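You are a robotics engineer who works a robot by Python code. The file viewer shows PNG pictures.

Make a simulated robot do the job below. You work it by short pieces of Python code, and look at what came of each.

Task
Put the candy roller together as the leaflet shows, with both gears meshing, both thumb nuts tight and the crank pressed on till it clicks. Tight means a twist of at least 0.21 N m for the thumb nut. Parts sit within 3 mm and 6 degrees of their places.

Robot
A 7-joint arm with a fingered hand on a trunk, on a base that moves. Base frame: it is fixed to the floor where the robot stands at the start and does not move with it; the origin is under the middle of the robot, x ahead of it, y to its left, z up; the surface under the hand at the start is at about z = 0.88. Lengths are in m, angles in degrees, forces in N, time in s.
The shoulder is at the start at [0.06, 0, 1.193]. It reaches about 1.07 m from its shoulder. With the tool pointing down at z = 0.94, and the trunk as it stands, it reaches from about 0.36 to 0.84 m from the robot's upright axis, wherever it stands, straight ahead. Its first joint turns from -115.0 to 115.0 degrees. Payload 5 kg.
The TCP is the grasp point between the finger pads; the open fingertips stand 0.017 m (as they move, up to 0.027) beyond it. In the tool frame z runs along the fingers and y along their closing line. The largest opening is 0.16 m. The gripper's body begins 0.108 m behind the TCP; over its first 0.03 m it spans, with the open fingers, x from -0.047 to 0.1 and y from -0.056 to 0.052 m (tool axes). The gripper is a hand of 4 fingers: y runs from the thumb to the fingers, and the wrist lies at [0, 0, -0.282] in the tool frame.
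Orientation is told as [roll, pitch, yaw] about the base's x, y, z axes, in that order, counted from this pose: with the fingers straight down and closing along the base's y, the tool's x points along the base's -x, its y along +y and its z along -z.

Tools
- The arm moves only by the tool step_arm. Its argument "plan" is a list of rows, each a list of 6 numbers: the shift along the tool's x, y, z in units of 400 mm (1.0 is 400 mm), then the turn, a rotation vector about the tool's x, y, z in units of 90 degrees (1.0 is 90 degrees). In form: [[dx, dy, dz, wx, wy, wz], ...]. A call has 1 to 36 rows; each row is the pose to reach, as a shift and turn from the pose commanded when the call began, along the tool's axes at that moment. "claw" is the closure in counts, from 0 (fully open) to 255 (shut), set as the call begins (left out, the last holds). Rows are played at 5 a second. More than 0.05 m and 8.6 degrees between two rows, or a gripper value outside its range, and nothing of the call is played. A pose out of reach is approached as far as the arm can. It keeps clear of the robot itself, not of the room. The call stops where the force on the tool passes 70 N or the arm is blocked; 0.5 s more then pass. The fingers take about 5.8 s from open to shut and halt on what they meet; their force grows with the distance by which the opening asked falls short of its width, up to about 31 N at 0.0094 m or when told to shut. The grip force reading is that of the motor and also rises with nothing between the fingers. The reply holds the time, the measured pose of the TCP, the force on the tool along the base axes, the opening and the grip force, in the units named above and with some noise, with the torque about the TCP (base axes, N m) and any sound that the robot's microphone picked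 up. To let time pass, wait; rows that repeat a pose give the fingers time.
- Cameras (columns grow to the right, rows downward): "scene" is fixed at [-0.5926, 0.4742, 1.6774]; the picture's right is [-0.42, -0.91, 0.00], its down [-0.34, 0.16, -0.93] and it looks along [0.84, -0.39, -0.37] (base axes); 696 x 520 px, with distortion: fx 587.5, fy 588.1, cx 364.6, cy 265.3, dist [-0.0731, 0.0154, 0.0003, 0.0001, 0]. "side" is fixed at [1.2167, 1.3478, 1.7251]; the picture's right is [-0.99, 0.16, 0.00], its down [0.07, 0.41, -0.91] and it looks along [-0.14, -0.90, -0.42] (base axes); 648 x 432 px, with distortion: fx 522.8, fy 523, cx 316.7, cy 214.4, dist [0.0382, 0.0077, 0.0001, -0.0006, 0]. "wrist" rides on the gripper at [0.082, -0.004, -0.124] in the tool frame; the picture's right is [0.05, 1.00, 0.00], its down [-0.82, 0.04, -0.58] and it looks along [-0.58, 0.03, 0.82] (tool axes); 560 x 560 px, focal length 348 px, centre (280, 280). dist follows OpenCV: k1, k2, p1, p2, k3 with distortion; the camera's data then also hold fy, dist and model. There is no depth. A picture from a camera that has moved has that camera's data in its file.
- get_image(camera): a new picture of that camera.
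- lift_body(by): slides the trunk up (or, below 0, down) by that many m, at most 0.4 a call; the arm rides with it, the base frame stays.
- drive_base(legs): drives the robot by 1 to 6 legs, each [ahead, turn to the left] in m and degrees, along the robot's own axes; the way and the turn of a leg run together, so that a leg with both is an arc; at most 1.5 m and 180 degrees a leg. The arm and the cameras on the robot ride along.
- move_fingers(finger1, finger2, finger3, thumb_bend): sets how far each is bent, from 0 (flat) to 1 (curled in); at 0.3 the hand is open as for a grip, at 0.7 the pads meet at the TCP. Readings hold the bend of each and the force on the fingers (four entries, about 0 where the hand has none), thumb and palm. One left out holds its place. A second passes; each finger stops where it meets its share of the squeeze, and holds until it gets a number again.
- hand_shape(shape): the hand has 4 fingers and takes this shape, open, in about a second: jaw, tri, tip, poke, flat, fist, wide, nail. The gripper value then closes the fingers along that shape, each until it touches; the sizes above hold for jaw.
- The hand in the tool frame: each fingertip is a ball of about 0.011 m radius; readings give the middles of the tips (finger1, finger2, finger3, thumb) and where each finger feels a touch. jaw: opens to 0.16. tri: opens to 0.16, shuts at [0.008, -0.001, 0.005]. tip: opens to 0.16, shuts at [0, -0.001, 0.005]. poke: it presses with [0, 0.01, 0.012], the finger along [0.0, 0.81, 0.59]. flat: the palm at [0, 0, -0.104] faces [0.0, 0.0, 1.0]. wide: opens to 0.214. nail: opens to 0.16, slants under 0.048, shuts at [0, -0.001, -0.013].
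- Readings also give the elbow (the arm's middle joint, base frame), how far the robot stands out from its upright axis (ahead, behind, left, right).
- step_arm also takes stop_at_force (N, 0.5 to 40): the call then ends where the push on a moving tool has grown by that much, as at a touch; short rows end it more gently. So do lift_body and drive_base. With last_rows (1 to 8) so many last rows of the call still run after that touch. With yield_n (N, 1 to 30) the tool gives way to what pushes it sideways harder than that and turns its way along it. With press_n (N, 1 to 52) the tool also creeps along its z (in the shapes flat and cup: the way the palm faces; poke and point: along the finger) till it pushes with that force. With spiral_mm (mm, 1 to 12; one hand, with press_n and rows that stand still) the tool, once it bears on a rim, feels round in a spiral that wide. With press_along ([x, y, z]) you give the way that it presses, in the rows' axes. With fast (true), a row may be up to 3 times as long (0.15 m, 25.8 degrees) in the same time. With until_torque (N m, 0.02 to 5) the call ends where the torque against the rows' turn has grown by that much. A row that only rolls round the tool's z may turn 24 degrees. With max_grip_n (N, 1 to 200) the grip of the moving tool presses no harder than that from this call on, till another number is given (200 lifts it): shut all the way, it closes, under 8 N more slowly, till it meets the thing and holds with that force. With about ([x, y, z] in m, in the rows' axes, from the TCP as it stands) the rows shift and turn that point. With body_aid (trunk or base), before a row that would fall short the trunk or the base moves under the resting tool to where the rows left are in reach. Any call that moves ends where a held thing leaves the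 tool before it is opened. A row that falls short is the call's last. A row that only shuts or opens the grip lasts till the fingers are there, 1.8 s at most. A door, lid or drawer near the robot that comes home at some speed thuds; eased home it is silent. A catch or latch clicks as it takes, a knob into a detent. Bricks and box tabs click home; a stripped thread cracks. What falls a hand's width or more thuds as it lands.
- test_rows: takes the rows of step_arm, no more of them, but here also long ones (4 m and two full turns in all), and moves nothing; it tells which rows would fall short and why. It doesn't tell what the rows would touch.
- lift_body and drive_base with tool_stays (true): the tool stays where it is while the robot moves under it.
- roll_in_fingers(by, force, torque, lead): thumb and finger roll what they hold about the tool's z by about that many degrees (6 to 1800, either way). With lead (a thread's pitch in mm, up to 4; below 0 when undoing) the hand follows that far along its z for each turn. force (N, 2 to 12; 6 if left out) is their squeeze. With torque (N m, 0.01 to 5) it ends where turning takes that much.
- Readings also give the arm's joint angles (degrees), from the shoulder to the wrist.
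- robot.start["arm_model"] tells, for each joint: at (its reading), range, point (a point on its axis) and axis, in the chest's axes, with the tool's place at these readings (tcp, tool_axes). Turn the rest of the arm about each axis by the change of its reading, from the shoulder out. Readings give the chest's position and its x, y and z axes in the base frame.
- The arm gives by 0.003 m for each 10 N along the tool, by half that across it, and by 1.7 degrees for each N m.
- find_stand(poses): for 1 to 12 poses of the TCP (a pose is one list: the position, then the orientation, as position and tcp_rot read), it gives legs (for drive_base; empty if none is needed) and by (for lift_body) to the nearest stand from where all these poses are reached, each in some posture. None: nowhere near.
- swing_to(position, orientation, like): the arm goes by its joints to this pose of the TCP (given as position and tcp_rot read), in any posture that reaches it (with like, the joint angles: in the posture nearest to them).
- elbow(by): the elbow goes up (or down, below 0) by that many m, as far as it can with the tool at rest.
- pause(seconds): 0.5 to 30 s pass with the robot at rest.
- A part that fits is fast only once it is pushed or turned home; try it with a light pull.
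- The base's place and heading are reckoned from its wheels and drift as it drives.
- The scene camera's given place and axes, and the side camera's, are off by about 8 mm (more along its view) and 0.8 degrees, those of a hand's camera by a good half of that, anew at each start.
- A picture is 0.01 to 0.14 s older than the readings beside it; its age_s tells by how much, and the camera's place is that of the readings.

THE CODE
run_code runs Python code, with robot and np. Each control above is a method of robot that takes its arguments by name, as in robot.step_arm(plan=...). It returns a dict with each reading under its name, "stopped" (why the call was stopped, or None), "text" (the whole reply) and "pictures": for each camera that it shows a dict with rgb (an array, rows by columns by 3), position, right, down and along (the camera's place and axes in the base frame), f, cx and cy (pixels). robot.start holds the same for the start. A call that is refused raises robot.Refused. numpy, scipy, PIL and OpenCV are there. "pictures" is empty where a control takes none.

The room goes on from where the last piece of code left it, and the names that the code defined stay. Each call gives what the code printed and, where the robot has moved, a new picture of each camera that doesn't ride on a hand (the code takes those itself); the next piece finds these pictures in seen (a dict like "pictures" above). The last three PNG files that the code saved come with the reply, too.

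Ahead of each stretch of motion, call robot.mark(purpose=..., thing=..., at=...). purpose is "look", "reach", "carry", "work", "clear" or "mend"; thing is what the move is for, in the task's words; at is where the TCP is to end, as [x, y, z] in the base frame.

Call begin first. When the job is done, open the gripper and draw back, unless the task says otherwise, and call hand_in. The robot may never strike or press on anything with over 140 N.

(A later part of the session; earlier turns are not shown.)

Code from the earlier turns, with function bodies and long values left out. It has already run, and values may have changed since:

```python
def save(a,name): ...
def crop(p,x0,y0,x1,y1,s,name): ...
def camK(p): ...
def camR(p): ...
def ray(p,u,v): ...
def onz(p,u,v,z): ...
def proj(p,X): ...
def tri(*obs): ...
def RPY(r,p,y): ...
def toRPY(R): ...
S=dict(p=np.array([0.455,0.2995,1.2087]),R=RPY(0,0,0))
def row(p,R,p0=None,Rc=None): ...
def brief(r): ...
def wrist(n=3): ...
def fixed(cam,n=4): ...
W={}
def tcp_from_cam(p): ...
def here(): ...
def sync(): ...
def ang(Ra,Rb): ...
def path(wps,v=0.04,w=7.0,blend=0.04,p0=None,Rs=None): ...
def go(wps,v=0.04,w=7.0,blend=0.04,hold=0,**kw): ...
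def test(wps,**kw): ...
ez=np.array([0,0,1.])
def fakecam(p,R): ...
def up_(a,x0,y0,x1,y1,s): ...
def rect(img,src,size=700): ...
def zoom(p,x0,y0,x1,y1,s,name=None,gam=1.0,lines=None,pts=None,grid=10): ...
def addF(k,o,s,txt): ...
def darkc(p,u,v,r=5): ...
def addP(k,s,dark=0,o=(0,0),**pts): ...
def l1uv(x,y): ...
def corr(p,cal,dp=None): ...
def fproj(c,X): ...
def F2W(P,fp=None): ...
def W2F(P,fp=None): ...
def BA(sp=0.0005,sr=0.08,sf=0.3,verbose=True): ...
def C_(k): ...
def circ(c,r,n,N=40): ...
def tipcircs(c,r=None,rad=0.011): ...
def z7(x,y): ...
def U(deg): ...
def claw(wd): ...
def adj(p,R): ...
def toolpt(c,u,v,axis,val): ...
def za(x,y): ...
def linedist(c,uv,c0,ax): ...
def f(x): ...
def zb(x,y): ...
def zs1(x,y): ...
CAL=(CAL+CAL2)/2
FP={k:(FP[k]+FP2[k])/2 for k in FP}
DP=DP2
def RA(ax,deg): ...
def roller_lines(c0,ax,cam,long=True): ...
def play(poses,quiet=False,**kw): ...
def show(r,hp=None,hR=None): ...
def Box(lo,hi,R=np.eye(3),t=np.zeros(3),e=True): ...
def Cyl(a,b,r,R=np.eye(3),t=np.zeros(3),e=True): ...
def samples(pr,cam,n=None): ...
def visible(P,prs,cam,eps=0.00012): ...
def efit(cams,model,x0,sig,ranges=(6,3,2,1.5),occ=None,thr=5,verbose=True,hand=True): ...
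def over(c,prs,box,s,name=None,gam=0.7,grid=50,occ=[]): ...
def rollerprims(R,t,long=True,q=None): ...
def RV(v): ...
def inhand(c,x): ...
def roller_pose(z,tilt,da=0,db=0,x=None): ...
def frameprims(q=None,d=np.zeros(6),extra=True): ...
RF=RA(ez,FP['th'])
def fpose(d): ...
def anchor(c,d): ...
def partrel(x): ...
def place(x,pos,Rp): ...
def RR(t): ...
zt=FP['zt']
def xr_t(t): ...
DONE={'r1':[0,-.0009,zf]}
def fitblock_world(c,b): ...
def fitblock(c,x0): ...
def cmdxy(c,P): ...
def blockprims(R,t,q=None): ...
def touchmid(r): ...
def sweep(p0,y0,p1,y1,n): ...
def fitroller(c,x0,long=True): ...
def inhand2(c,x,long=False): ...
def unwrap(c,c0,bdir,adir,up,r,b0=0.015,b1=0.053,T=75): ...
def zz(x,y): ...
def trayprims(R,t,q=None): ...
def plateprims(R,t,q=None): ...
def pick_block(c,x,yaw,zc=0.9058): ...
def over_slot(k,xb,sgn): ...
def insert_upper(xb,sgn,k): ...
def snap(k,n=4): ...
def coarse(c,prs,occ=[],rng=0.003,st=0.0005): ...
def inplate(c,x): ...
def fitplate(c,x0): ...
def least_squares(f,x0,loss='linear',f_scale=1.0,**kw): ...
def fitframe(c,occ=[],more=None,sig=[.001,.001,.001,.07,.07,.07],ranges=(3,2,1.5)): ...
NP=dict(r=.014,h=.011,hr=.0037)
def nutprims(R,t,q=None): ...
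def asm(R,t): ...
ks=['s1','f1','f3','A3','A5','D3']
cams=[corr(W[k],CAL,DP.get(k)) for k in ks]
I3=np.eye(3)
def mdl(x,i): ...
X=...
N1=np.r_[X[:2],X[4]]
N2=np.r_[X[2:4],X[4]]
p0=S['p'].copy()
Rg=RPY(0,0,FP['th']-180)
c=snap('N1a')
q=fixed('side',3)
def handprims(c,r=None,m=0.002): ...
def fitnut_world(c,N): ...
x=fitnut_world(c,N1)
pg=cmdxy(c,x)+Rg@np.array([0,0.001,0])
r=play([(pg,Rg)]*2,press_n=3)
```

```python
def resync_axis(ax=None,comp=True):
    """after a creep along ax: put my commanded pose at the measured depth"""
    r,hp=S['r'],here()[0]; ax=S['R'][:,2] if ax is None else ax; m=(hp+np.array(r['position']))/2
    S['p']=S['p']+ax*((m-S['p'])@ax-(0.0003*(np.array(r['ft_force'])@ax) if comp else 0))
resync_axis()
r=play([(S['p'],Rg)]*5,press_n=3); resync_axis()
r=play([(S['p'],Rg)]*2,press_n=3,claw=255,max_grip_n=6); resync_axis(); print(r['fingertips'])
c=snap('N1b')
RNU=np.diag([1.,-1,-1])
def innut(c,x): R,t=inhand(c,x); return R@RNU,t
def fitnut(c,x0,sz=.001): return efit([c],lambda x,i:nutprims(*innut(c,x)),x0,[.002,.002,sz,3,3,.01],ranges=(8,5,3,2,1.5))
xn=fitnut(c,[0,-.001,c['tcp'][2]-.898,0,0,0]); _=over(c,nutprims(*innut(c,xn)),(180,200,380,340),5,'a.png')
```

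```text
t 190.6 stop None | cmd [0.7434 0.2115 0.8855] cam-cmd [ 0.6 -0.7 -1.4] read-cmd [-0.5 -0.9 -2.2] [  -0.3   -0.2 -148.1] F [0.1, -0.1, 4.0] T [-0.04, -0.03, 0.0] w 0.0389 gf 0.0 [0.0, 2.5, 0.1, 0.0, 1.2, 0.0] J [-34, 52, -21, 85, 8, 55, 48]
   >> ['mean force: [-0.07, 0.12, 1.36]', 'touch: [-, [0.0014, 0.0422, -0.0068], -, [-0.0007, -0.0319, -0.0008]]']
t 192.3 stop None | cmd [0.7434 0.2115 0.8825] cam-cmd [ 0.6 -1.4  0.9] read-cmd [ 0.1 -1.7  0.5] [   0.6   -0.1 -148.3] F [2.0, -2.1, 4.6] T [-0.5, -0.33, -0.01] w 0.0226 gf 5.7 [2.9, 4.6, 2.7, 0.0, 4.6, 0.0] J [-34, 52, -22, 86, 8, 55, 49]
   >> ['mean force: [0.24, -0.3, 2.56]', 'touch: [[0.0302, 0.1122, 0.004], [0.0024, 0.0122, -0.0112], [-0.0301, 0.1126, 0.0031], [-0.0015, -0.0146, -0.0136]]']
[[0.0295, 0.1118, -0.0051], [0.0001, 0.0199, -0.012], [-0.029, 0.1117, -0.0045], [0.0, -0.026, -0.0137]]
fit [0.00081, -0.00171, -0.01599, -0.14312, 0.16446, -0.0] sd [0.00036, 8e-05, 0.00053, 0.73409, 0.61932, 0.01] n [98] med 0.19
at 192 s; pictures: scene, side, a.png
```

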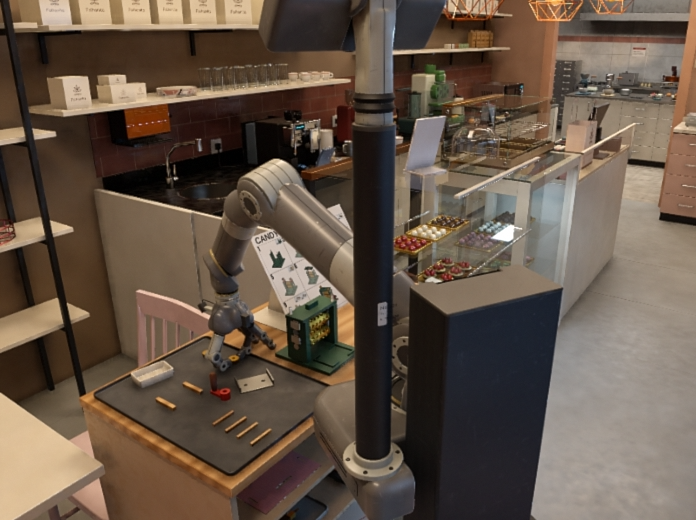

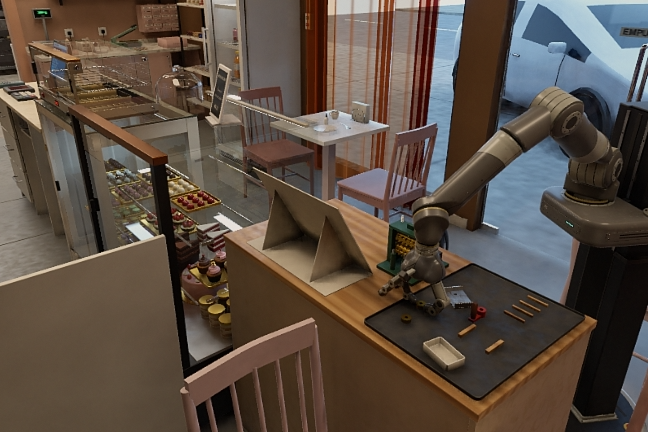

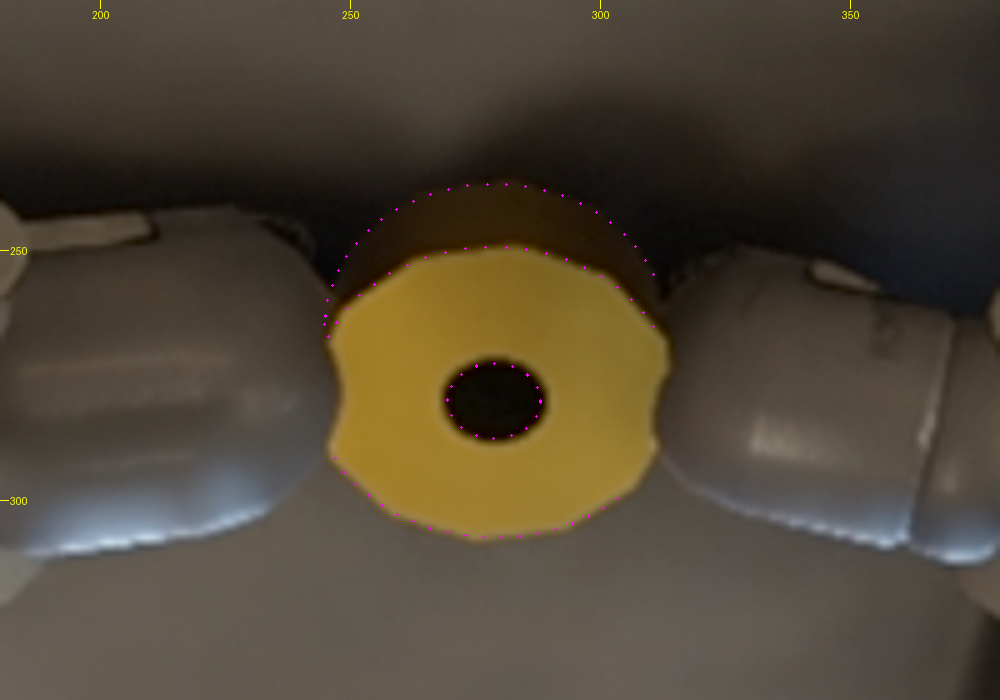

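```python
NP['hr']=.004; NP['h']=.010
zst=FP['zst']; stR=np.array([-FP['sa'],-FP['sb'],zst]); stL=np.array([FP['sa'],FP['sb'],zst]); HN=0.0145
ph=F2W(stR+[0,0,HN+0.007])-Rg@np.array([0.0005,-0.0017,-0.0155])
robot.mark(purpose='carry',thing='thumb nut',at=(ph-[0,0,0.007]).tolist())
p0=S['p'].copy(); p0[2]=0.8835
ps=[(p0+[0,0,z],Rg) for z in(.004,.012,.02)]+path([(p0+[-0.003,-0.01,0.09],Rg),(F2W([0.10,0.13,1.065]),Rg),(ph+[0,0,0.028],Rg),(ph,Rg)],v=0.028,blend=0.012,p0=p0+[0,0,.02])
r=play(ps); print(r['fingertips'])
c=snap('N1c'); xn=fitnut(c,[.0005,touchmid2(r)[1] if 0 else -.0017,-.0155,0,0,0])
d=fitframe(c,nutprims(*innut(c,xn)),more=asm); anchor(c,d); pp,Rp=partrel(xn); print(pp-stR,toRPY(Rp))
_=over(c,frameprims(FP,d)+asm(*fpose(d))+nutprims(*innut(c,xn)),(120,100,400,340),3.6,'a.png')
```

```text
t 196.8 stop None | cmd [ 0.7194 -0.0598  1.0428] cam-cmd [0.  1.  0.3] read-cmd [-0.6  0.4 -0.8] [  -0.1   -0.1 -148.2] F [0.0, -0.4, -0.9] T [0.0, 0.02, 0.01] w 0.0214 gf 5.5 [0.1, 4.8, 0.1, 0.1, 4.9, 0.1] J [-15, 32, -28, 95, -2, 68, 21]
   >> ['touch: [-, [0.0016, 0.0122, -0.0119], -, [-0.0016, -0.0156, -0.0133]]']
[[0.0303, 0.106, -0.0005], [0.0001, 0.0199, -0.012], [-0.0299, 0.0947, 0.0047], [-0.0001, -0.0248, -0.0141]]
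fit [-5e-05, -0.00147, -0.01457, -0.29386, 0.11115, -0.0] sd [0.00028, 6e-05, 0.00043, 0.73645, 0.56406, 0.01] n [93] med 0.18
fit [0.00032, 0.00153, -0.00044, -0.12086, -0.01955, -0.1007] sd [4e-05, 3e-05, 0.00011, 0.03105, 0.03129, 0.02846] n [705] med 0.17
[-0.0015 -0.0011  0.0207] [   0.0356    0.0191 -179.8345]
at 197 s; pictures: scene, side, a.png
```

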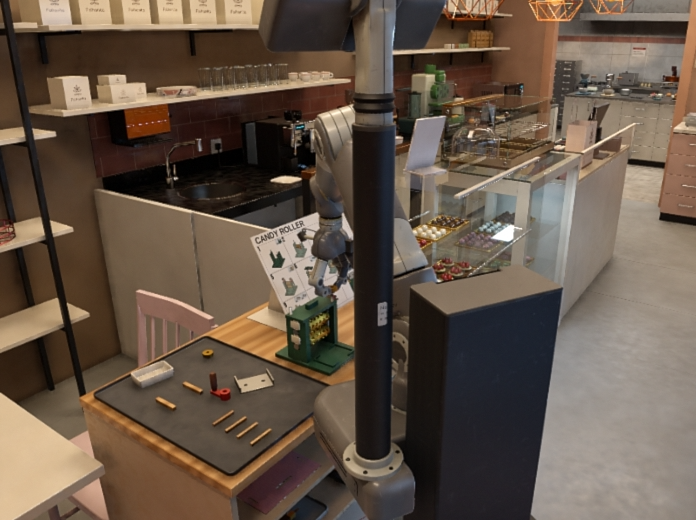

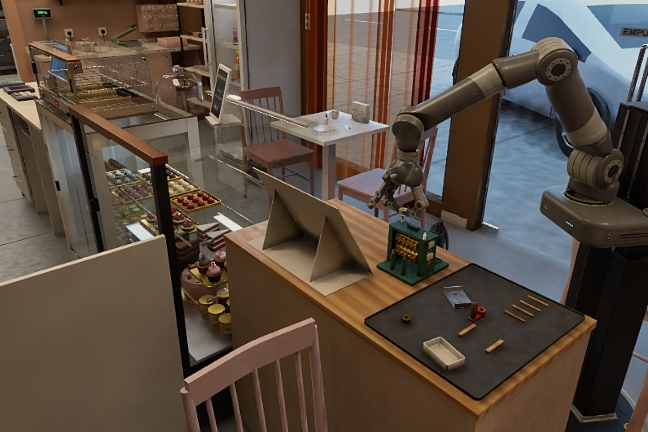

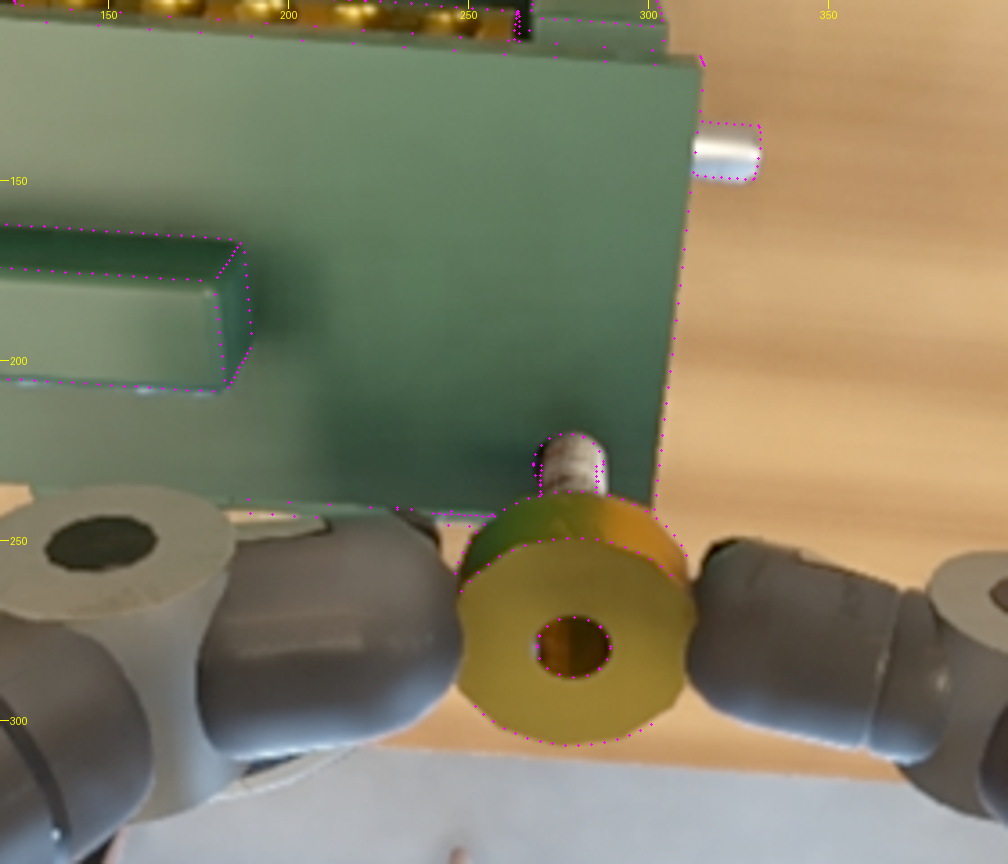

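```python
xn[3:]=0; xn[0]=0.0001; xn[2]=-0.0148
r=play([place(xn,stR+[0,0,HN+z],RPY(0,0,180)) for z in [.004,.002,.001,0,-.001,-.002,-.003,-.004,-.005]],stop_at_force=2.2)
c=snap('N1d'); x=fitnut(c,xn); d=fitframe(c,nutprims(*innut(c,x)),more=asm); anchor(c,d); pp,Rp=partrel(x); print(pp-stR,toRPY(Rp))
_=over(c,frameprims(FP,d)+asm(*fpose(d))+nutprims(*innut(c,x)),(200,190,360,330),5,'a.png')
```

```text
t 199.0 stop None | cmd [ 0.72   -0.0583  1.0314] cam-cmd [ 0.8 -0.6 -1.7] read-cmd [ 0.6 -0.9 -1.4] [   0.3    0.1 -148.3] F [-1.5, -0.3, 0.0] T [-0.03, -0.01, 0.05] w 0.0214 gf 6.0 [0.0, 4.9, 0.1, 0.0, 4.8, 0.0] J [-15, 32, -27, 96, -1, 65, 22]
   >> ['touch: [-, [0.0017, 0.0121, -0.0122], -, [-0.0023, -0.0147, -0.0148]]']
fit [0.00035, -0.00148, -0.01501, 0.486, -0.73939, -0.0] sd [0.00027, 6e-05, 0.00042, 0.81045, 0.54179, 0.01] n [93] med 0.14
fit [0.00048, 0.00079, -0.00043, -0.19402, -0.04091, -0.18976] sd [4e-05, 3e-05, 0.00011, 0.03176, 0.03303, 0.03009] n [636] med 0.18
[ 0.0006 -0.0004  0.0088] [  -0.353    -0.5649 -179.8693]
at 199 s; pictures: scene, side, a.png
```

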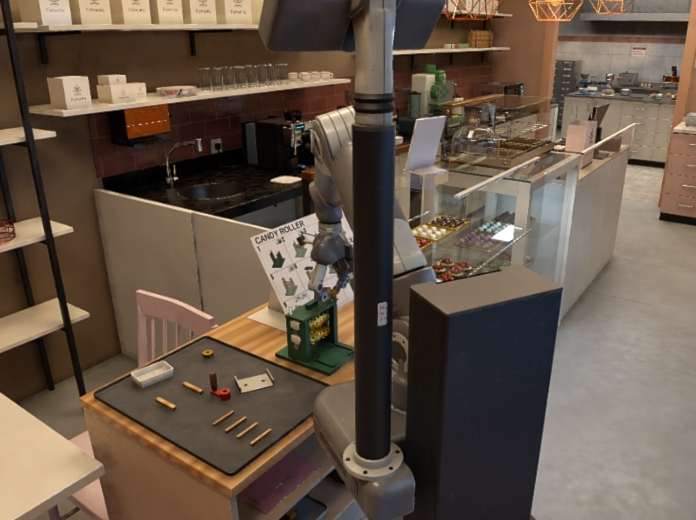

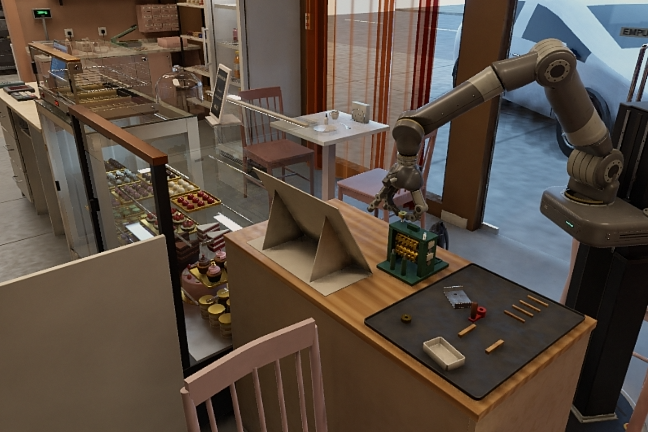

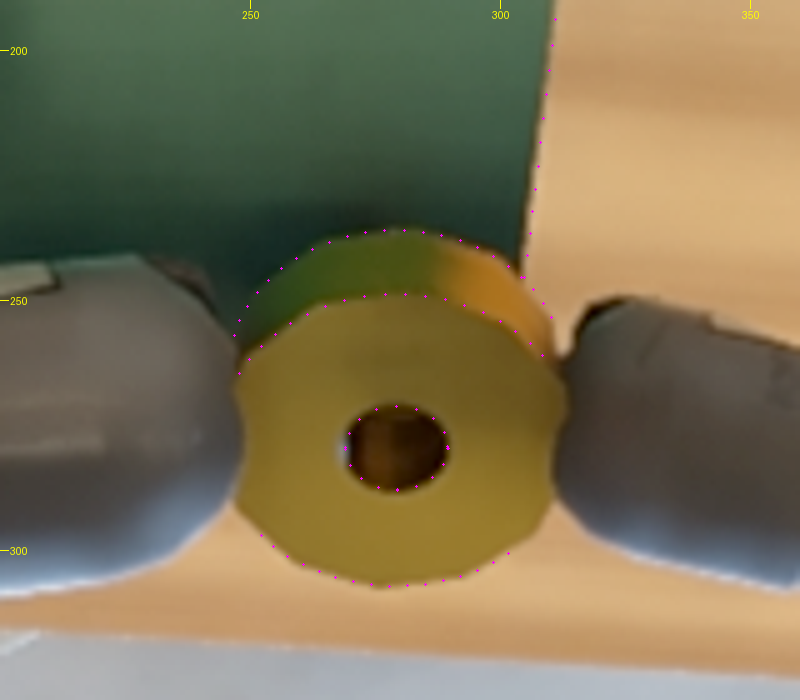

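```python
p0=S['p']+RF@np.array([-0.0004,0.0002,0]); Rc=S['R'].copy()
def fix_after_stop(r,pstart,pend,bias=-0.001):
    if r['stopped'] and "row's line" in r['stopped']:
        ax=(pend-pstart)/np.linalg.norm(pend-pstart); m=(here()[0]+np.array(r['position']))/2; S['p']=pstart+ax*((m-pstart)@ax)
ps=[(p0-[0,0,z],Rc) for z in np.arange(.001,.0131,.001)]
r=play(ps,stop_at_force=2.2); fix_after_stop(r,p0,ps[-1][0]); print(S['p'])
c=snap('N1e'); x=fitnut(c,xn); d=fitframe(c,nutprims(*innut(c,x)),more=asm); anchor(c,d); pp,Rp=partrel(x); print(pp-stR,toRPY(Rp))
_=over(c,frameprims(FP,d)+asm(*fpose(d))+nutprims(*innut(c,x)),(200,190,360,330),4,'a.png')
```

```text
t 201.6 stop stopped in row 10: the force on the tool changed by as much as was asked; the commanded pose now lies on the row's line, as far along as the tool got | cmd [ 0.7196 -0.0583  1.0184] cam-cmd [ 1.  -1.2  5.1] read-cmd [ 0.9 -1.6  3.6] [   0.4    0.1 -148.2] F [2.2, -1.6, -1.7] T [0.02, 0.01, 0.0] w 0.0212 gf 6.2 [0.0, 6.2, 0.0, 0.1, 4.3, 0.0] J [-15, 33, -27, 97, 0, 64, 22]
   >> ['touch: [-, [0.0011, 0.0116, -0.0121], -, [-0.0019, -0.0157, -0.0143]]']
[ 0.7196 -0.0583  1.0227]
fit [0.00035, -0.00135, -0.0148, -0.10681, 0.76997, 0.0] sd [0.00027, 6e-05, 0.00041, 0.74769, 0.53192, 0.01] n [94] med 0.17
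fit [0.0006, 0.00075, -0.00031, -0.21886, 0.01501, -0.13884] sd [4e-05, 3e-05, 0.00011, 0.03226, 0.033, 0.02956] n [597] med 0.18
[-0.     -0.0007  0.0008] [   0.3239    0.9739 -179.8202]
at 202 s; pictures: scene, side, a.png
```

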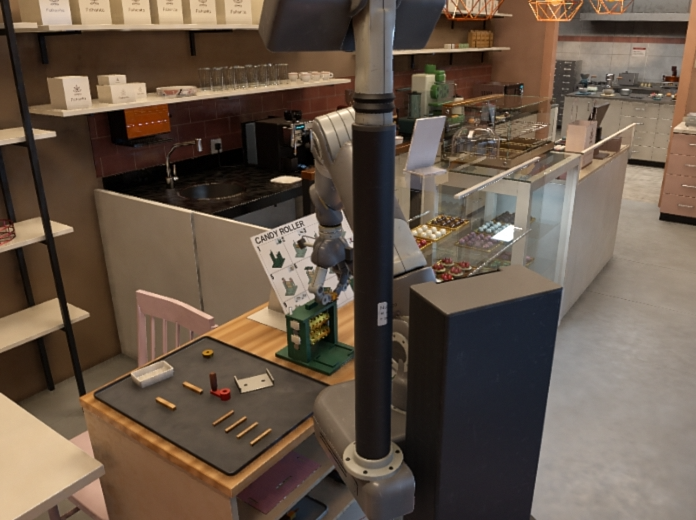

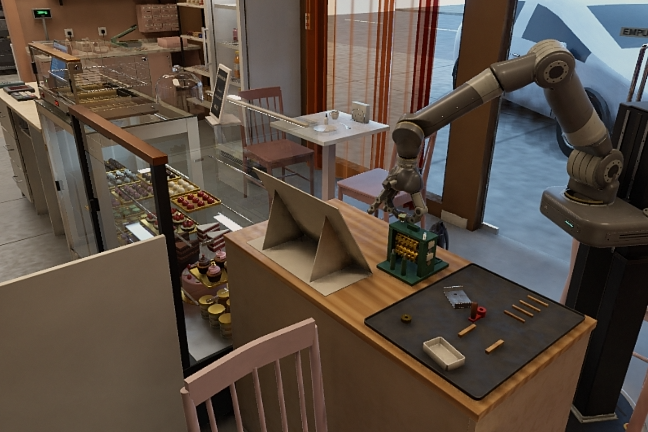

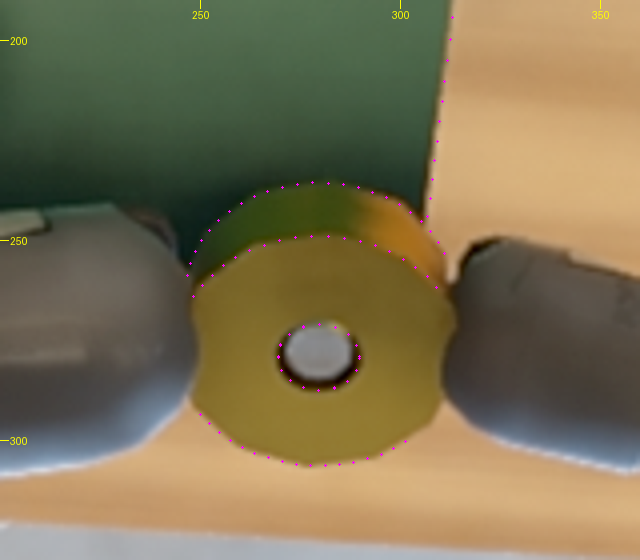

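```python
robot.mark(purpose='work',thing='thumb nut',at=(S['p']-[0,0,0.005]).tolist())
def nutstate(k,st,x0):
    S['p'],S['R']=(here()[0]+np.array(S['r']['position']))/2,here()[1]
    c=snap(k); d=fitframe(c,nutprims(I3,F2W(st)),more=asm); Rf,tf=fpose(d); anchor(c,d)
    y=efit([c],lambda x,i:nutprims(Rf,tf+Rf@x),st+[0,0,x0],[.0003,.0003,.003],ranges=(6,4,3,2,1.5)); print('nut top rel stud top',(y-st)*1e3,'in tool',c['R'].T@(tf+Rf@y-c['tcp']))
    _=over(c,frameprims(FP,d)+asm(Rf,tf)+nutprims(Rf,tf+Rf@y),(190,190,370,330),4,'a.png'); return c,y
r=robot.roll_in_fingers(by=360,lead=1.25,torque=0.26); S['r']=r; show(r)
c,y=nutstate('N1f',stR,0)
```

```text
t 237.6 stop None | cmd [ 0.7196 -0.0583  1.0227] cam-cmd [-0.2  3.  10.8] read-cmd [-1.5  0.4 10.5] [   0.4    0.4 -169.4] F [0.2, -1.4, -0.1] T [-0.03, 0.0, 0.07] w 0.0299 gf 0.1 [0.1, 0.0, 0.0, 0.1, 0.0, 0.1] J [-39, 48, -66, 96, 25, 80, 17]
   >> ['mean force: [-0.16, -0.13, 0.09]', 'fingers rolled: 360.0', 'strokes: 6']
fit [-0.00033, 0.00125, -0.00034, -0.24342, -0.02487, -0.14766] sd [5e-05, 4e-05, 0.00013, 0.03002, 0.03499, 0.0267] n [727] med 0.17
fit [-0.02145, -0.06073, 1.03561] sd [0.00018, 6e-05, 0.00031] n [128] med 0.16
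nut top rel stud top [-0.3921 -0.6853 -1.1903] in tool [-0.0004  0.0009 -0.0022]
at 238 s; pictures: scene, side, a.png
```

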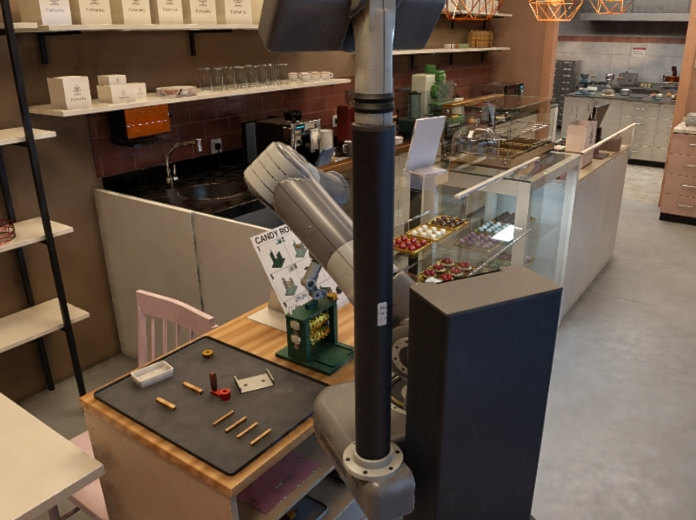

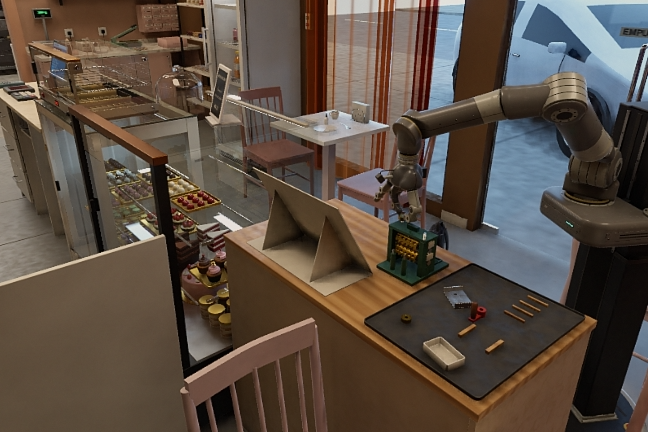

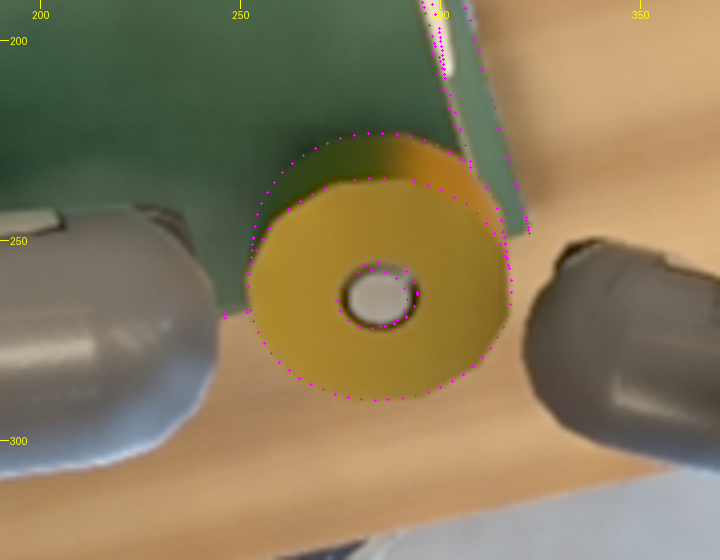

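```python
print(r['text'])
def tool_at(pos,yawf,roll=0): return place(np.zeros(6),pos,RPY(roll,0,yawf))
Y0=-42-FP['th']
robot.mark(purpose='reach',thing='thumb nut',at=F2W([*stR[:2],1.037]).tolist())
r=go([(S['p']+[0,0,0.012],S['R']),tool_at([*stR[:2],1.066],Y0)],v=0.02,w=8.4,blend=0.005)
r=robot.hand_shape(shape='tip'); S['r']=r
r=play([(S['p'],S['R'])],claw=claw(0.037))
if r['grip_width']>0.04: r=play([(S['p'],S['R'])])
c=snap('N1g'); d=fitframe(c,nutprims(I3,F2W(stR)),more=asm); anchor(c,d); print(S['anc'][2]-stR,toRPY(S['anc'][3]))
Rf,tf=fpose(d); _=over(c,frameprims(FP,d)+asm(Rf,tf)+nutprims(Rf,tf+Rf@(stR-[0,0,.001])),(190,150,370,330),4,'a.png')
```

```text
time_s: 237.6
position: [0.7181, -0.0579, 1.0332]
tcp_rot: [0.4, 0.5, -169.4]
ft_force: [0.2, -1.4, -0.1]
mean force: [-0.16, -0.13, 0.09]
ft_torque: [-0.03, 0.0, 0.07]
grip_width: 0.0299
finger_force: 0.1
shape: nail
bend: [0.02, 0.68, 0.01, 0.53]
finger forces: [0.1, 0.0, 0.0, 0.1, 0.0, 0.1]
fingertips: [[0.03, 0.1246, -0.0141], [0.0002, 0.0262, -0.0124], [-0.0296, 0.1235, -0.0141], [0.0003, -0.0276, -0.0141]]
joint angles: [-39.0, 48.5, -66.2, 96.5, 25.1, 79.7, 17.0]
elbow: [0.4108, 0.1623, 1.4384]
trunk travel left (down, up): [-0.802, 0.188]
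robot x, y, heading: [0.0929, -0.0023, 0.1]
stands out: [0.73, 0.302, 0.345, 0.345]
chest position: [0.094, 0.0002, 1.1938]
chest axes: [[1.0, 0.0006, -0.0001], [-0.0006, 1.0, -0.0001], [0.0001, 0.0001, 1.0]]
fingers rolled: 360.0
strokes: 6
t 241.6 stop None | cmd [ 0.7184 -0.0568  1.0659] cam-cmd [ 1.9 -0.3  0.4] read-cmd [ 0.8 -0.2  0.3] [ -0.2  -0.2 -41.9] F [-0.7, 0.3, 0.8] T [-0.03, 0.04, -0.02] w 0.0301 gf 0.1 [0.0, 0.0, 0.0, 0.0, 0.1, 0.0] J [-20, 31, -34, 94, 0, 71, -88]
t 245.4 stop None | cmd [ 0.7184 -0.0568  1.0659] cam-cmd [ 1.9 -0.2  0.6] read-cmd [ 0.7 -0.   0.5] [ -0.2  -0.2 -42. ] F [-0.3, 0.7, 0.2] T [0.0, -0.01, 0.03] w 0.0377 gf 0.0 [0.0, 0.0, 0.0, 0.1, 0.0, 0.0] J [-20, 31, -34, 94, 0, 71, -88]
   >> ['mean force: [0.04, 0.0, -0.1]']
fit [-0.00034, 0.00025, 0.00103, -0.06718, -0.20884, 0.05538] sd [6e-05, 5e-05, 0.00016, 0.03583, 0.03568, 0.03595] n [477] med 0.17
[0.0012 0.0004 0.0283] [ -0.2416  -0.0348 -73.7936]
at 245 s; pictures: scene, side, a.png
```

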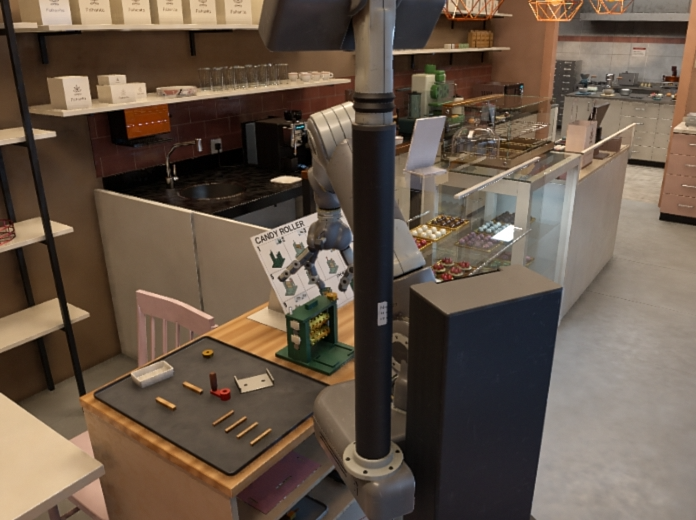

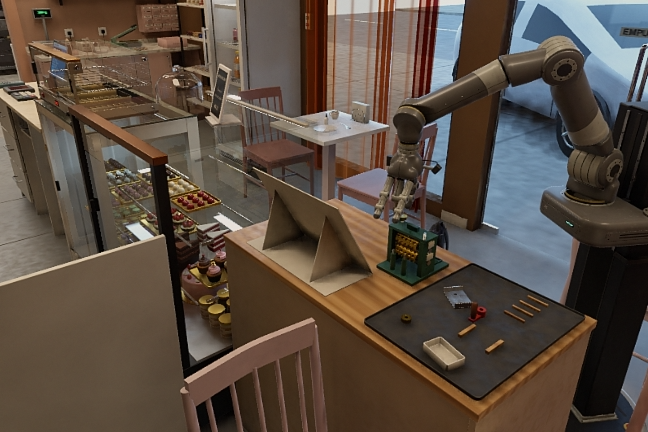

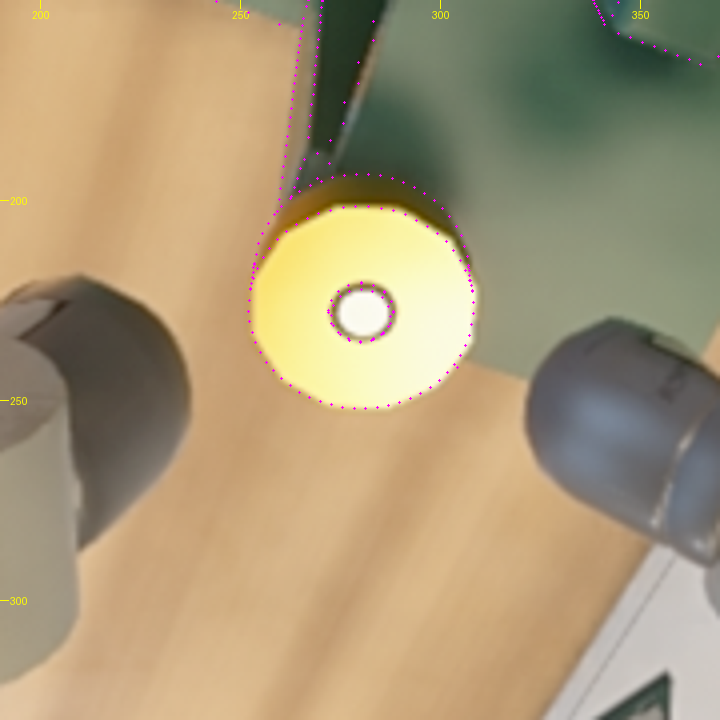

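```python
pN,RN=tool_at([stR[0]-0.0001,stR[1]-0.0002,1.0378],Y0); RN=RPY(0,0,-42)
r=go([(pN,RN)],v=0.012,claw=claw(0.033))
robot.mark(purpose='work',thing='thumb nut',at=pN.tolist())
def rollrows(deg,step=23.5):
    n=int(np.ceil(abs(deg)/step+0.8)); sp=np.ones(n); sp[0]=sp[-1]=0.6; a=np.cumsum(sp)/sp.sum()*deg
    return [(S['p'].copy(),S['R']@RA(ez,t)) for t in a]
def after_turn_stop(r):
    if r['stopped']: 
        S['R']=RPY(0,0,(toRPY(here()[1])[2]))
r=play([(pN,RN)],claw=claw(0.017),max_grip_n=8); print(r['fingertips'])
r=play(rollrows(216),until_torque=0.1); after_turn_stop(r); print(r['fingertips'])
c=snap('N1h'); _=zoom(c,210,190,350,310,5,'a.png',gam=.8,grid=10)
```

```text
t 246.5 stop None | cmd [ 0.7176 -0.0579  1.0386] cam-cmd [ 2.3 -1.8  0.3] read-cmd [ 0.4 -1.2  0.9] [ -0.2  -0.1 -42. ] F [0.1, -1.0, 0.7] T [0.01, 0.0, -0.01] w 0.0352 gf 0.0 [0.1, 0.0, 0.1, 0.0, 0.0, 0.0] J [-19, 33, -33, 96, 2, 68, -88]
t 248.0 stop None | cmd [ 0.7176 -0.0579  1.0386] cam-cmd [ 2.  -0.6  0.6] read-cmd [-0.  -1.1  0. ] [ -0.2  -0.  -42.2] F [0.2, 0.9, 0.2] T [-0.02, -0.05, -0.01] w 0.0248 gf 7.6 [0.0, 6.6, 0.1, 0.0, 6.0, 0.0] J [-19, 33, -33, 96, 2, 67, -88]
   >> ['mean force: [-0.1, 0.31, -0.07]', 'touch: [-, [0.0, 0.0148, 0.0059], -, [-0.001, -0.0135, 0.0044]]']
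[[0.0297, 0.1124, -0.0044], [-0.0004, 0.0228, 0.0055], [-0.0294, 0.1126, -0.004], [0.0011, -0.024, 0.0041]]
t 250.4 stop None | cmd [ 0.7176 -0.0579  1.0386] cam-cmd [2.  2.1 0. ] read-cmd [0.5 0.  0.7] [ -0.1  -0.1 101.8] F [1.7, 2.9, 0.1] T [-0.01, 0.02, 0.05] w 0.0231 gf 7.3 [0.1, 5.7, 0.0, 0.0, 7.7, 0.0] J [-44, 66, -86, 96, 36, 101, 87]
   >> ['touch: [-, [-0.0002, 0.0136, 0.006], -, [-0.0008, -0.013, 0.0043]]']
[[0.0296, 0.094, 0.0049], [-0.0001, 0.0215, 0.0051], [-0.029, 0.0949, 0.004], [0.0003, -0.0225, 0.0044]]
at 250 s; pictures: scene, side, a.png
```

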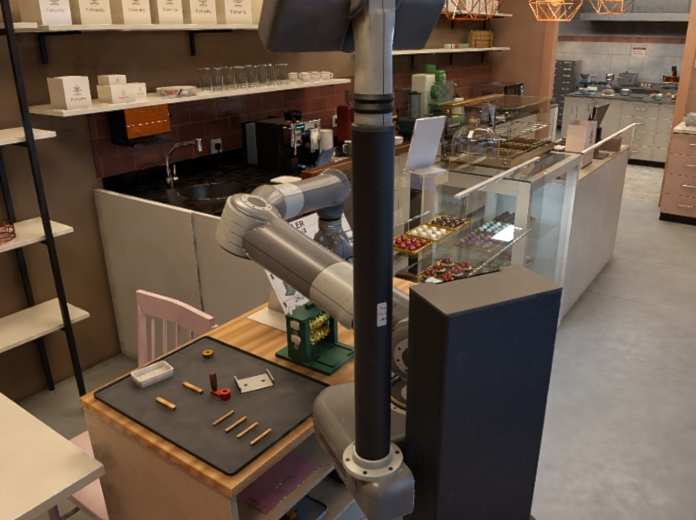

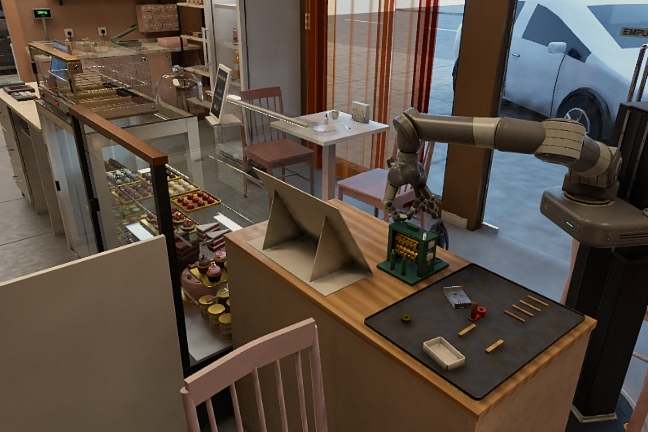

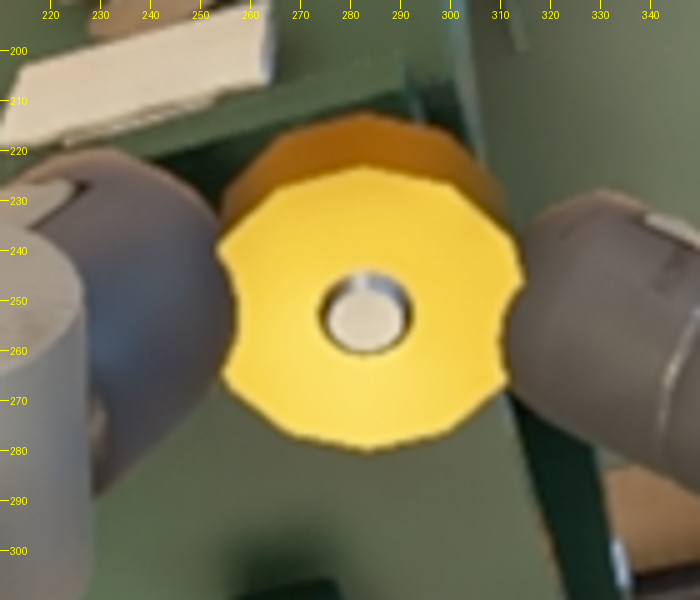

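```python
def stroke(yaw0,deg=216,dp=(0,0,0),k='Ns'):
    back=(yaw0-toRPY(S['R'])[2])%360; p=S['p']+dp
    r=play([(S['p'].copy(),S['R'])]+rollrows(-back)+([(p,RPY(0,0,yaw0))] if np.any(dp) else []),claw=claw(0.035))
    r=play([(S['p'].copy(),S['R'])],claw=claw(0.017),max_grip_n=8,quiet=True); print('  grip',r['finger forces'],r['grip_width'],r.get('touch'))
    r=play(rollrows(deg),until_torque=0.1); after_turn_stop(r)
    c=snap(k); return r,zoom(c,235,200,335,300,4,gam=.8,grid=10)
ims=[]
for i in range(2):
    r,im=stroke(-42,dp=(0.00015*(i==0),0.00025*(i==0),-0.0007)); ims.append(im)
    if r['stopped'] or r['ft_torque'][2]>0.09: break
save(np.hstack(ims),'a.png')
```

```text
t 254.2 stop None | cmd [ 0.7178 -0.0577  1.0379] cam-cmd [ 0.8 -2.2 -0.2] read-cmd [ 0.7 -1.5  0.7] [ -0.1  -0.  -42.1] F [0.6, -0.3, -0.1] T [0.01, 0.02, -0.03] w 0.0341 gf 0.0 [0.0, 0.1, 0.1, 0.1, 0.0, 0.0] J [-19, 33, -33, 96, 2, 68, -88]
  grip [0.1, 6.7, 0.0, 0.0, 5.7, 0.0] 0.0232 [None, [-0.0006, 0.0129, 0.0066], None, [0.0007, -0.0138, 0.0034]]
t 257.9 stop None | cmd [ 0.7178 -0.0577  1.0379] cam-cmd [ 2.   0.1 -0.5] read-cmd [ 0.8 -0.7 -0.6] [ -0.1  -0.  101.9] F [1.6, 0.3, 0.0] T [0.03, 0.02, 0.01] w 0.023 gf 8.0 [0.1, 5.8, 0.0, 0.0, 6.5, 0.0] J [-44, 66, -86, 96, 36, 101, 87]
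   >> ['touch: [-, [-0.0005, 0.0127, 0.0061], -, [0.0004, -0.0123, 0.0045]]']
t 261.5 stop None | cmd [ 0.7178 -0.0577  1.0372] cam-cmd [ 1.2 -1.6  1. ] read-cmd [-0.5 -1.8  1.9] [  0.1  -0.1 -41.9] F [0.5, -0.6, 0.6] T [0.0, -0.02, -0.02] w 0.0352 gf 0.1 [0.0, 0.1, 0.0, 0.0, 0.0, 0.0] J [-19, 33, -34, 96, 3, 67, -88]
  grip [0.0, 7.3, 0.1, 0.0, 6.1, 0.1] 0.0239 [None, [-0.0019, 0.0143, 0.006], None, [0.0017, -0.014, 0.0038]]
t 265.4 stop None | cmd [ 0.7178 -0.0577  1.0372] cam-cmd [ 1.6 -0.4  0.6] read-cmd [ 1.7 -0.1 -0.5] [ -0.3   0.1 101.9] F [0.2, 1.9, 0.9] T [0.03, -0.08, 0.01] w 0.0224 gf 8.1 [0.1, 5.9, 0.1, 0.1, 8.2, 0.0] J [-44, 66, -86, 96, 36, 100, 87]
   >> ['touch: [-, [-0.0011, 0.0134, 0.006], -, [0.0008, -0.0156, 0.0062]]']
at 265 s; pictures: scene, side, a.png
```

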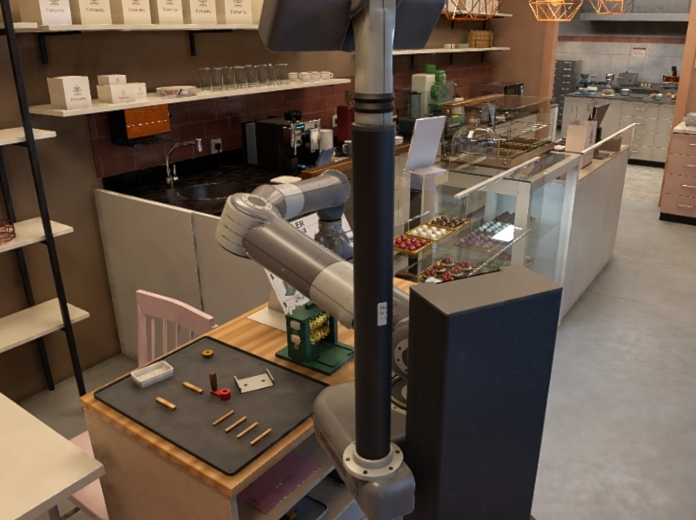

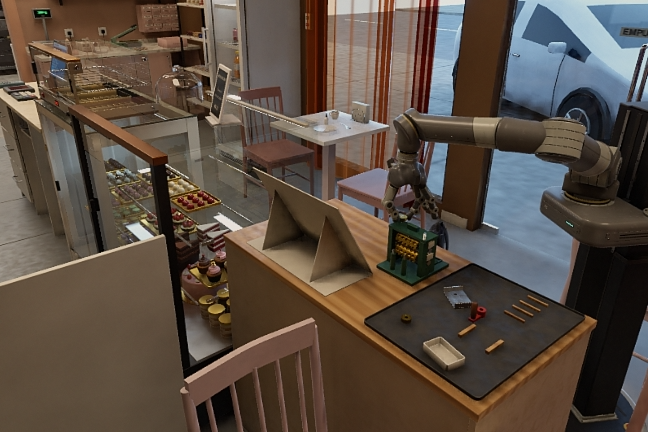

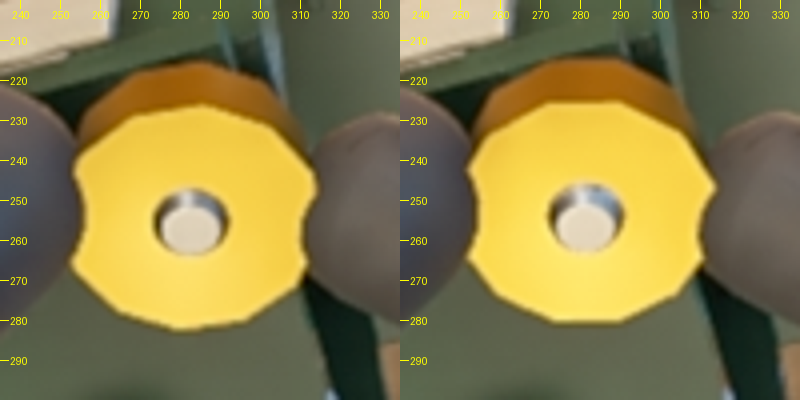

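```python
ims=[]
for i in range(3):
    r,im=stroke(-42); ims.append(im)
    if r['stopped'] or r['ft_torque'][2]>0.08: break
save(np.hstack(ims),'a.png')
```

```text
t 268.9 stop None | cmd [ 0.7178 -0.0577  1.0372] cam-cmd [1.  0.2 1.1] read-cmd [ 1.9 -0.4 -0.4] [ -0.1  -0.2 -41.7] F [0.3, -0.9, -0.2] T [-0.02, -0.06, -0.02] w 0.0349 gf 0.0 [0.1, 0.5, 0.0, 0.1, 0.1, 0.0] J [-18, 33, -33, 96, 2, 67, -88]
   >> ['touch: [-, [0.0019, 0.0262, 0.0189], -, -]']
  grip [0.1, 7.5, 0.0, 0.1, 5.9, 0.0] 0.0233 [None, [-0.0009, 0.0142, 0.0065], None, [0.0, -0.0139, 0.0039]]
t 272.9 stop None | cmd [ 0.7178 -0.0577  1.0372] cam-cmd [ 1.3 -0.1  1.7] read-cmd [ 0.4 -0.4  0.4] [ -0.2   0.1 101.9] F [-1.0, -0.1, -0.2] T [0.03, -0.03, 0.05] w 0.0224 gf 8.1 [0.1, 7.5, 0.0, 0.0, 8.2, 0.0] J [-44, 66, -85, 96, 36, 100, 87]
   >> ['touch: [-, [0.0002, 0.0133, 0.0069], -, [-0.001, -0.0171, 0.0071]]']
t 276.4 stop None | cmd [ 0.7178 -0.0577  1.0372] cam-cmd [ 1.4 -1.7 -0.1] read-cmd [ 0.3 -0.9 -0.4] [ -0.3  -0.  -41.6] F [-0.1, 0.7, -0.9] T [0.02, -0.03, -0.02] w 0.0364 gf 0.0 [0.0, 0.0, 0.0, 0.1, 0.1, 0.1] J [-18, 33, -32, 96, 2, 67, -87]
  grip [0.0, 6.9, 0.0, 0.0, 5.6, 0.0] 0.0237 [None, [0.0021, 0.0136, 0.0064], None, [-0.0017, -0.0134, 0.0036]]
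t 280.4 stop None | cmd [ 0.7178 -0.0577  1.0372] cam-cmd [0.6 0.4 0. ] read-cmd [0.9 0.2 0.6] [  0.1  -0.1 102. ] F [-0.3, 1.0, 0.7] T [0.03, -0.08, 0.0] w 0.0234 gf 8.6 [0.0, 6.4, 0.0, 0.0, 8.0, 0.0] J [-44, 66, -85, 96, 35, 101, 87]
   >> ['touch: [-, [0.0013, 0.0128, 0.0056], -, [-0.0009, -0.0176, 0.0077]]']
t 283.6 stop None | cmd [ 0.7178 -0.0577  1.0372] cam-cmd [2.  0.5 0.7] read-cmd [-0.3 -0.3 -0.8] [ -0.2  -0.2 -41.4] F [0.2, 0.7, 2.1] T [0.02, 0.0, 0.06] w 0.0344 gf 0.0 [0.0, 1.2, 0.0, 0.0, 0.0, 0.1] J [-18, 33, -32, 96, 2, 67, -87]
   >> ['touch: [-, [0.0019, 0.0267, 0.0185], -, -]']
  grip [0.1, 7.5, 0.0, 0.1, 7.3, 0.0] 0.0226 [None, [0.0007, 0.0137, 0.0065], None, [0.0008, -0.0123, 0.0045]]
t 287.4 stop None | cmd [ 0.7178 -0.0577  1.0372] cam-cmd [2.6 1.  2.4] read-cmd [1.5 1.3 1.1] [ -0.2   0.3 101.6] F [0.2, 1.6, 1.9] T [0.0, -0.05, 0.03] w 0.0239 gf 8.3 [0.0, 6.8, 0.1, 0.0, 7.4, 0.0] J [-44, 66, -86, 96, 35, 100, 88]
   >> ['touch: [-, [0.0017, 0.0138, 0.0062], -, [-0.0013, -0.0128, 0.0063]]']
at 287 s; pictures: scene, side, a.png
```

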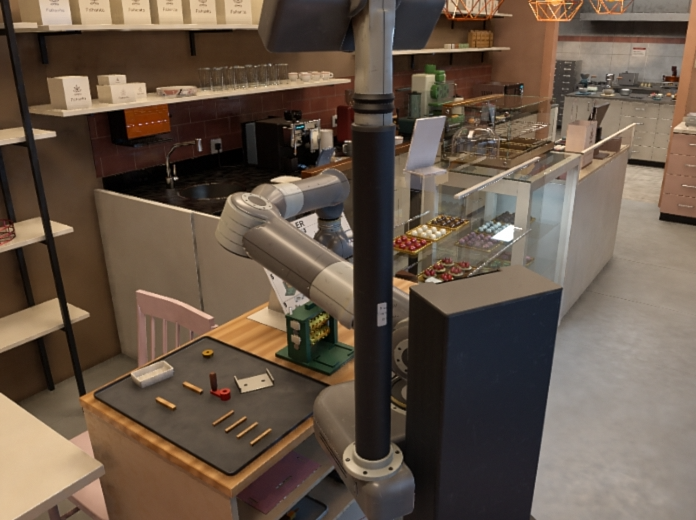

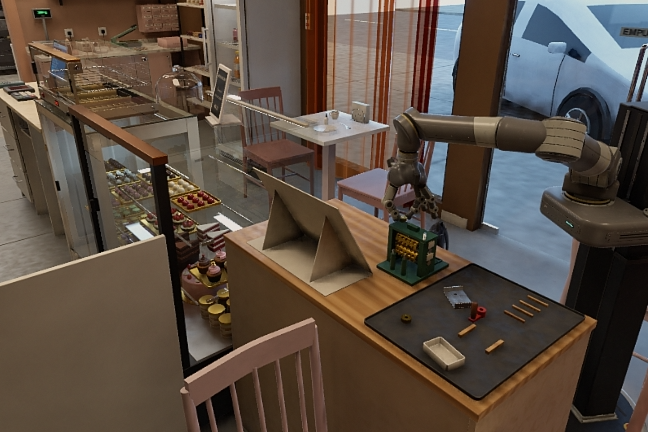

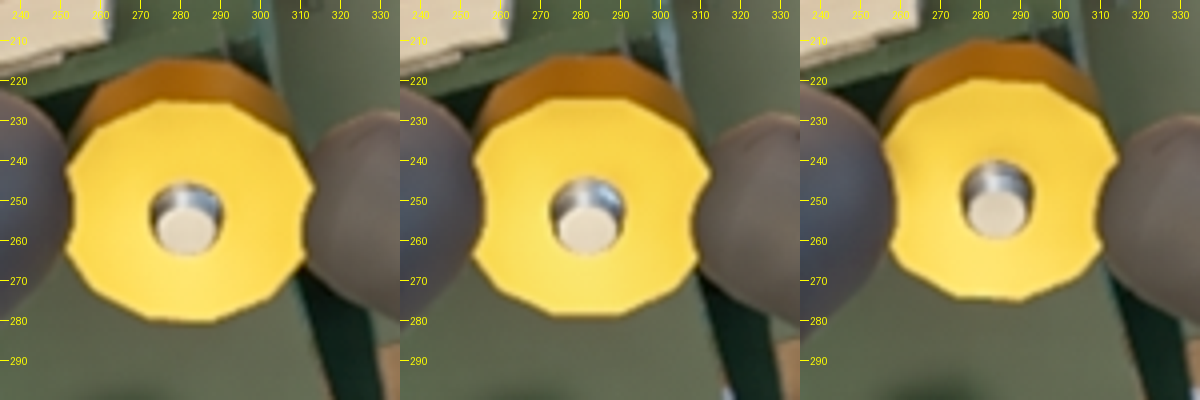

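```python
def nutmeas(k,st,x0=-0.004,name='a.png'):
    c=snap(k,6); d=fitframe(c,nutprims(I3,F2W(st+[0,0,x0])),more=asm); Rf,tf=fpose(d); anchor(c,d)
    def m(x,i):
        h=Cyl([0,0,x[3]],[0,0,x[3]+.00002],.003,Rf,tf+Rf@x[:3]); h['ghost']=True
        return nutprims(Rf,tf+Rf@x[:3])+[h,Cyl([0,0,0],[0,0,x[3]-.0008],.0036,Rf,tf+Rf@x[:3],False)]
    y=efit([c],m,np.r_[st+[0,0,x0],-x0],[.001,.001,.001,.002],ranges=(4,3,2,1.5),verbose=False); print('nut top',y[:3],'stud stands out',round(y[3]*1e3,2),'nut in tool',c['R'].T@(tf+Rf@y[:3]-c['tcp']))
    _=over(c,m(y,0),(225,200,345,300),6,name); return c,y
c,y=nutmeas('N1i',stR)
```

```text
fit [-1e-05, -0.00026, -0.00092, -0.04109, -0.05688, 0.0167] sd [4e-05, 7e-05, 0.00012, 0.03609, 0.02927, 0.03074] n [948] med 0.19
nut top [-0.0211 -0.0604  1.0325] stud stands out 3.95 nut in tool [0.0017 0.0005 0.0068]
at 287 s; pictures: a.png
```

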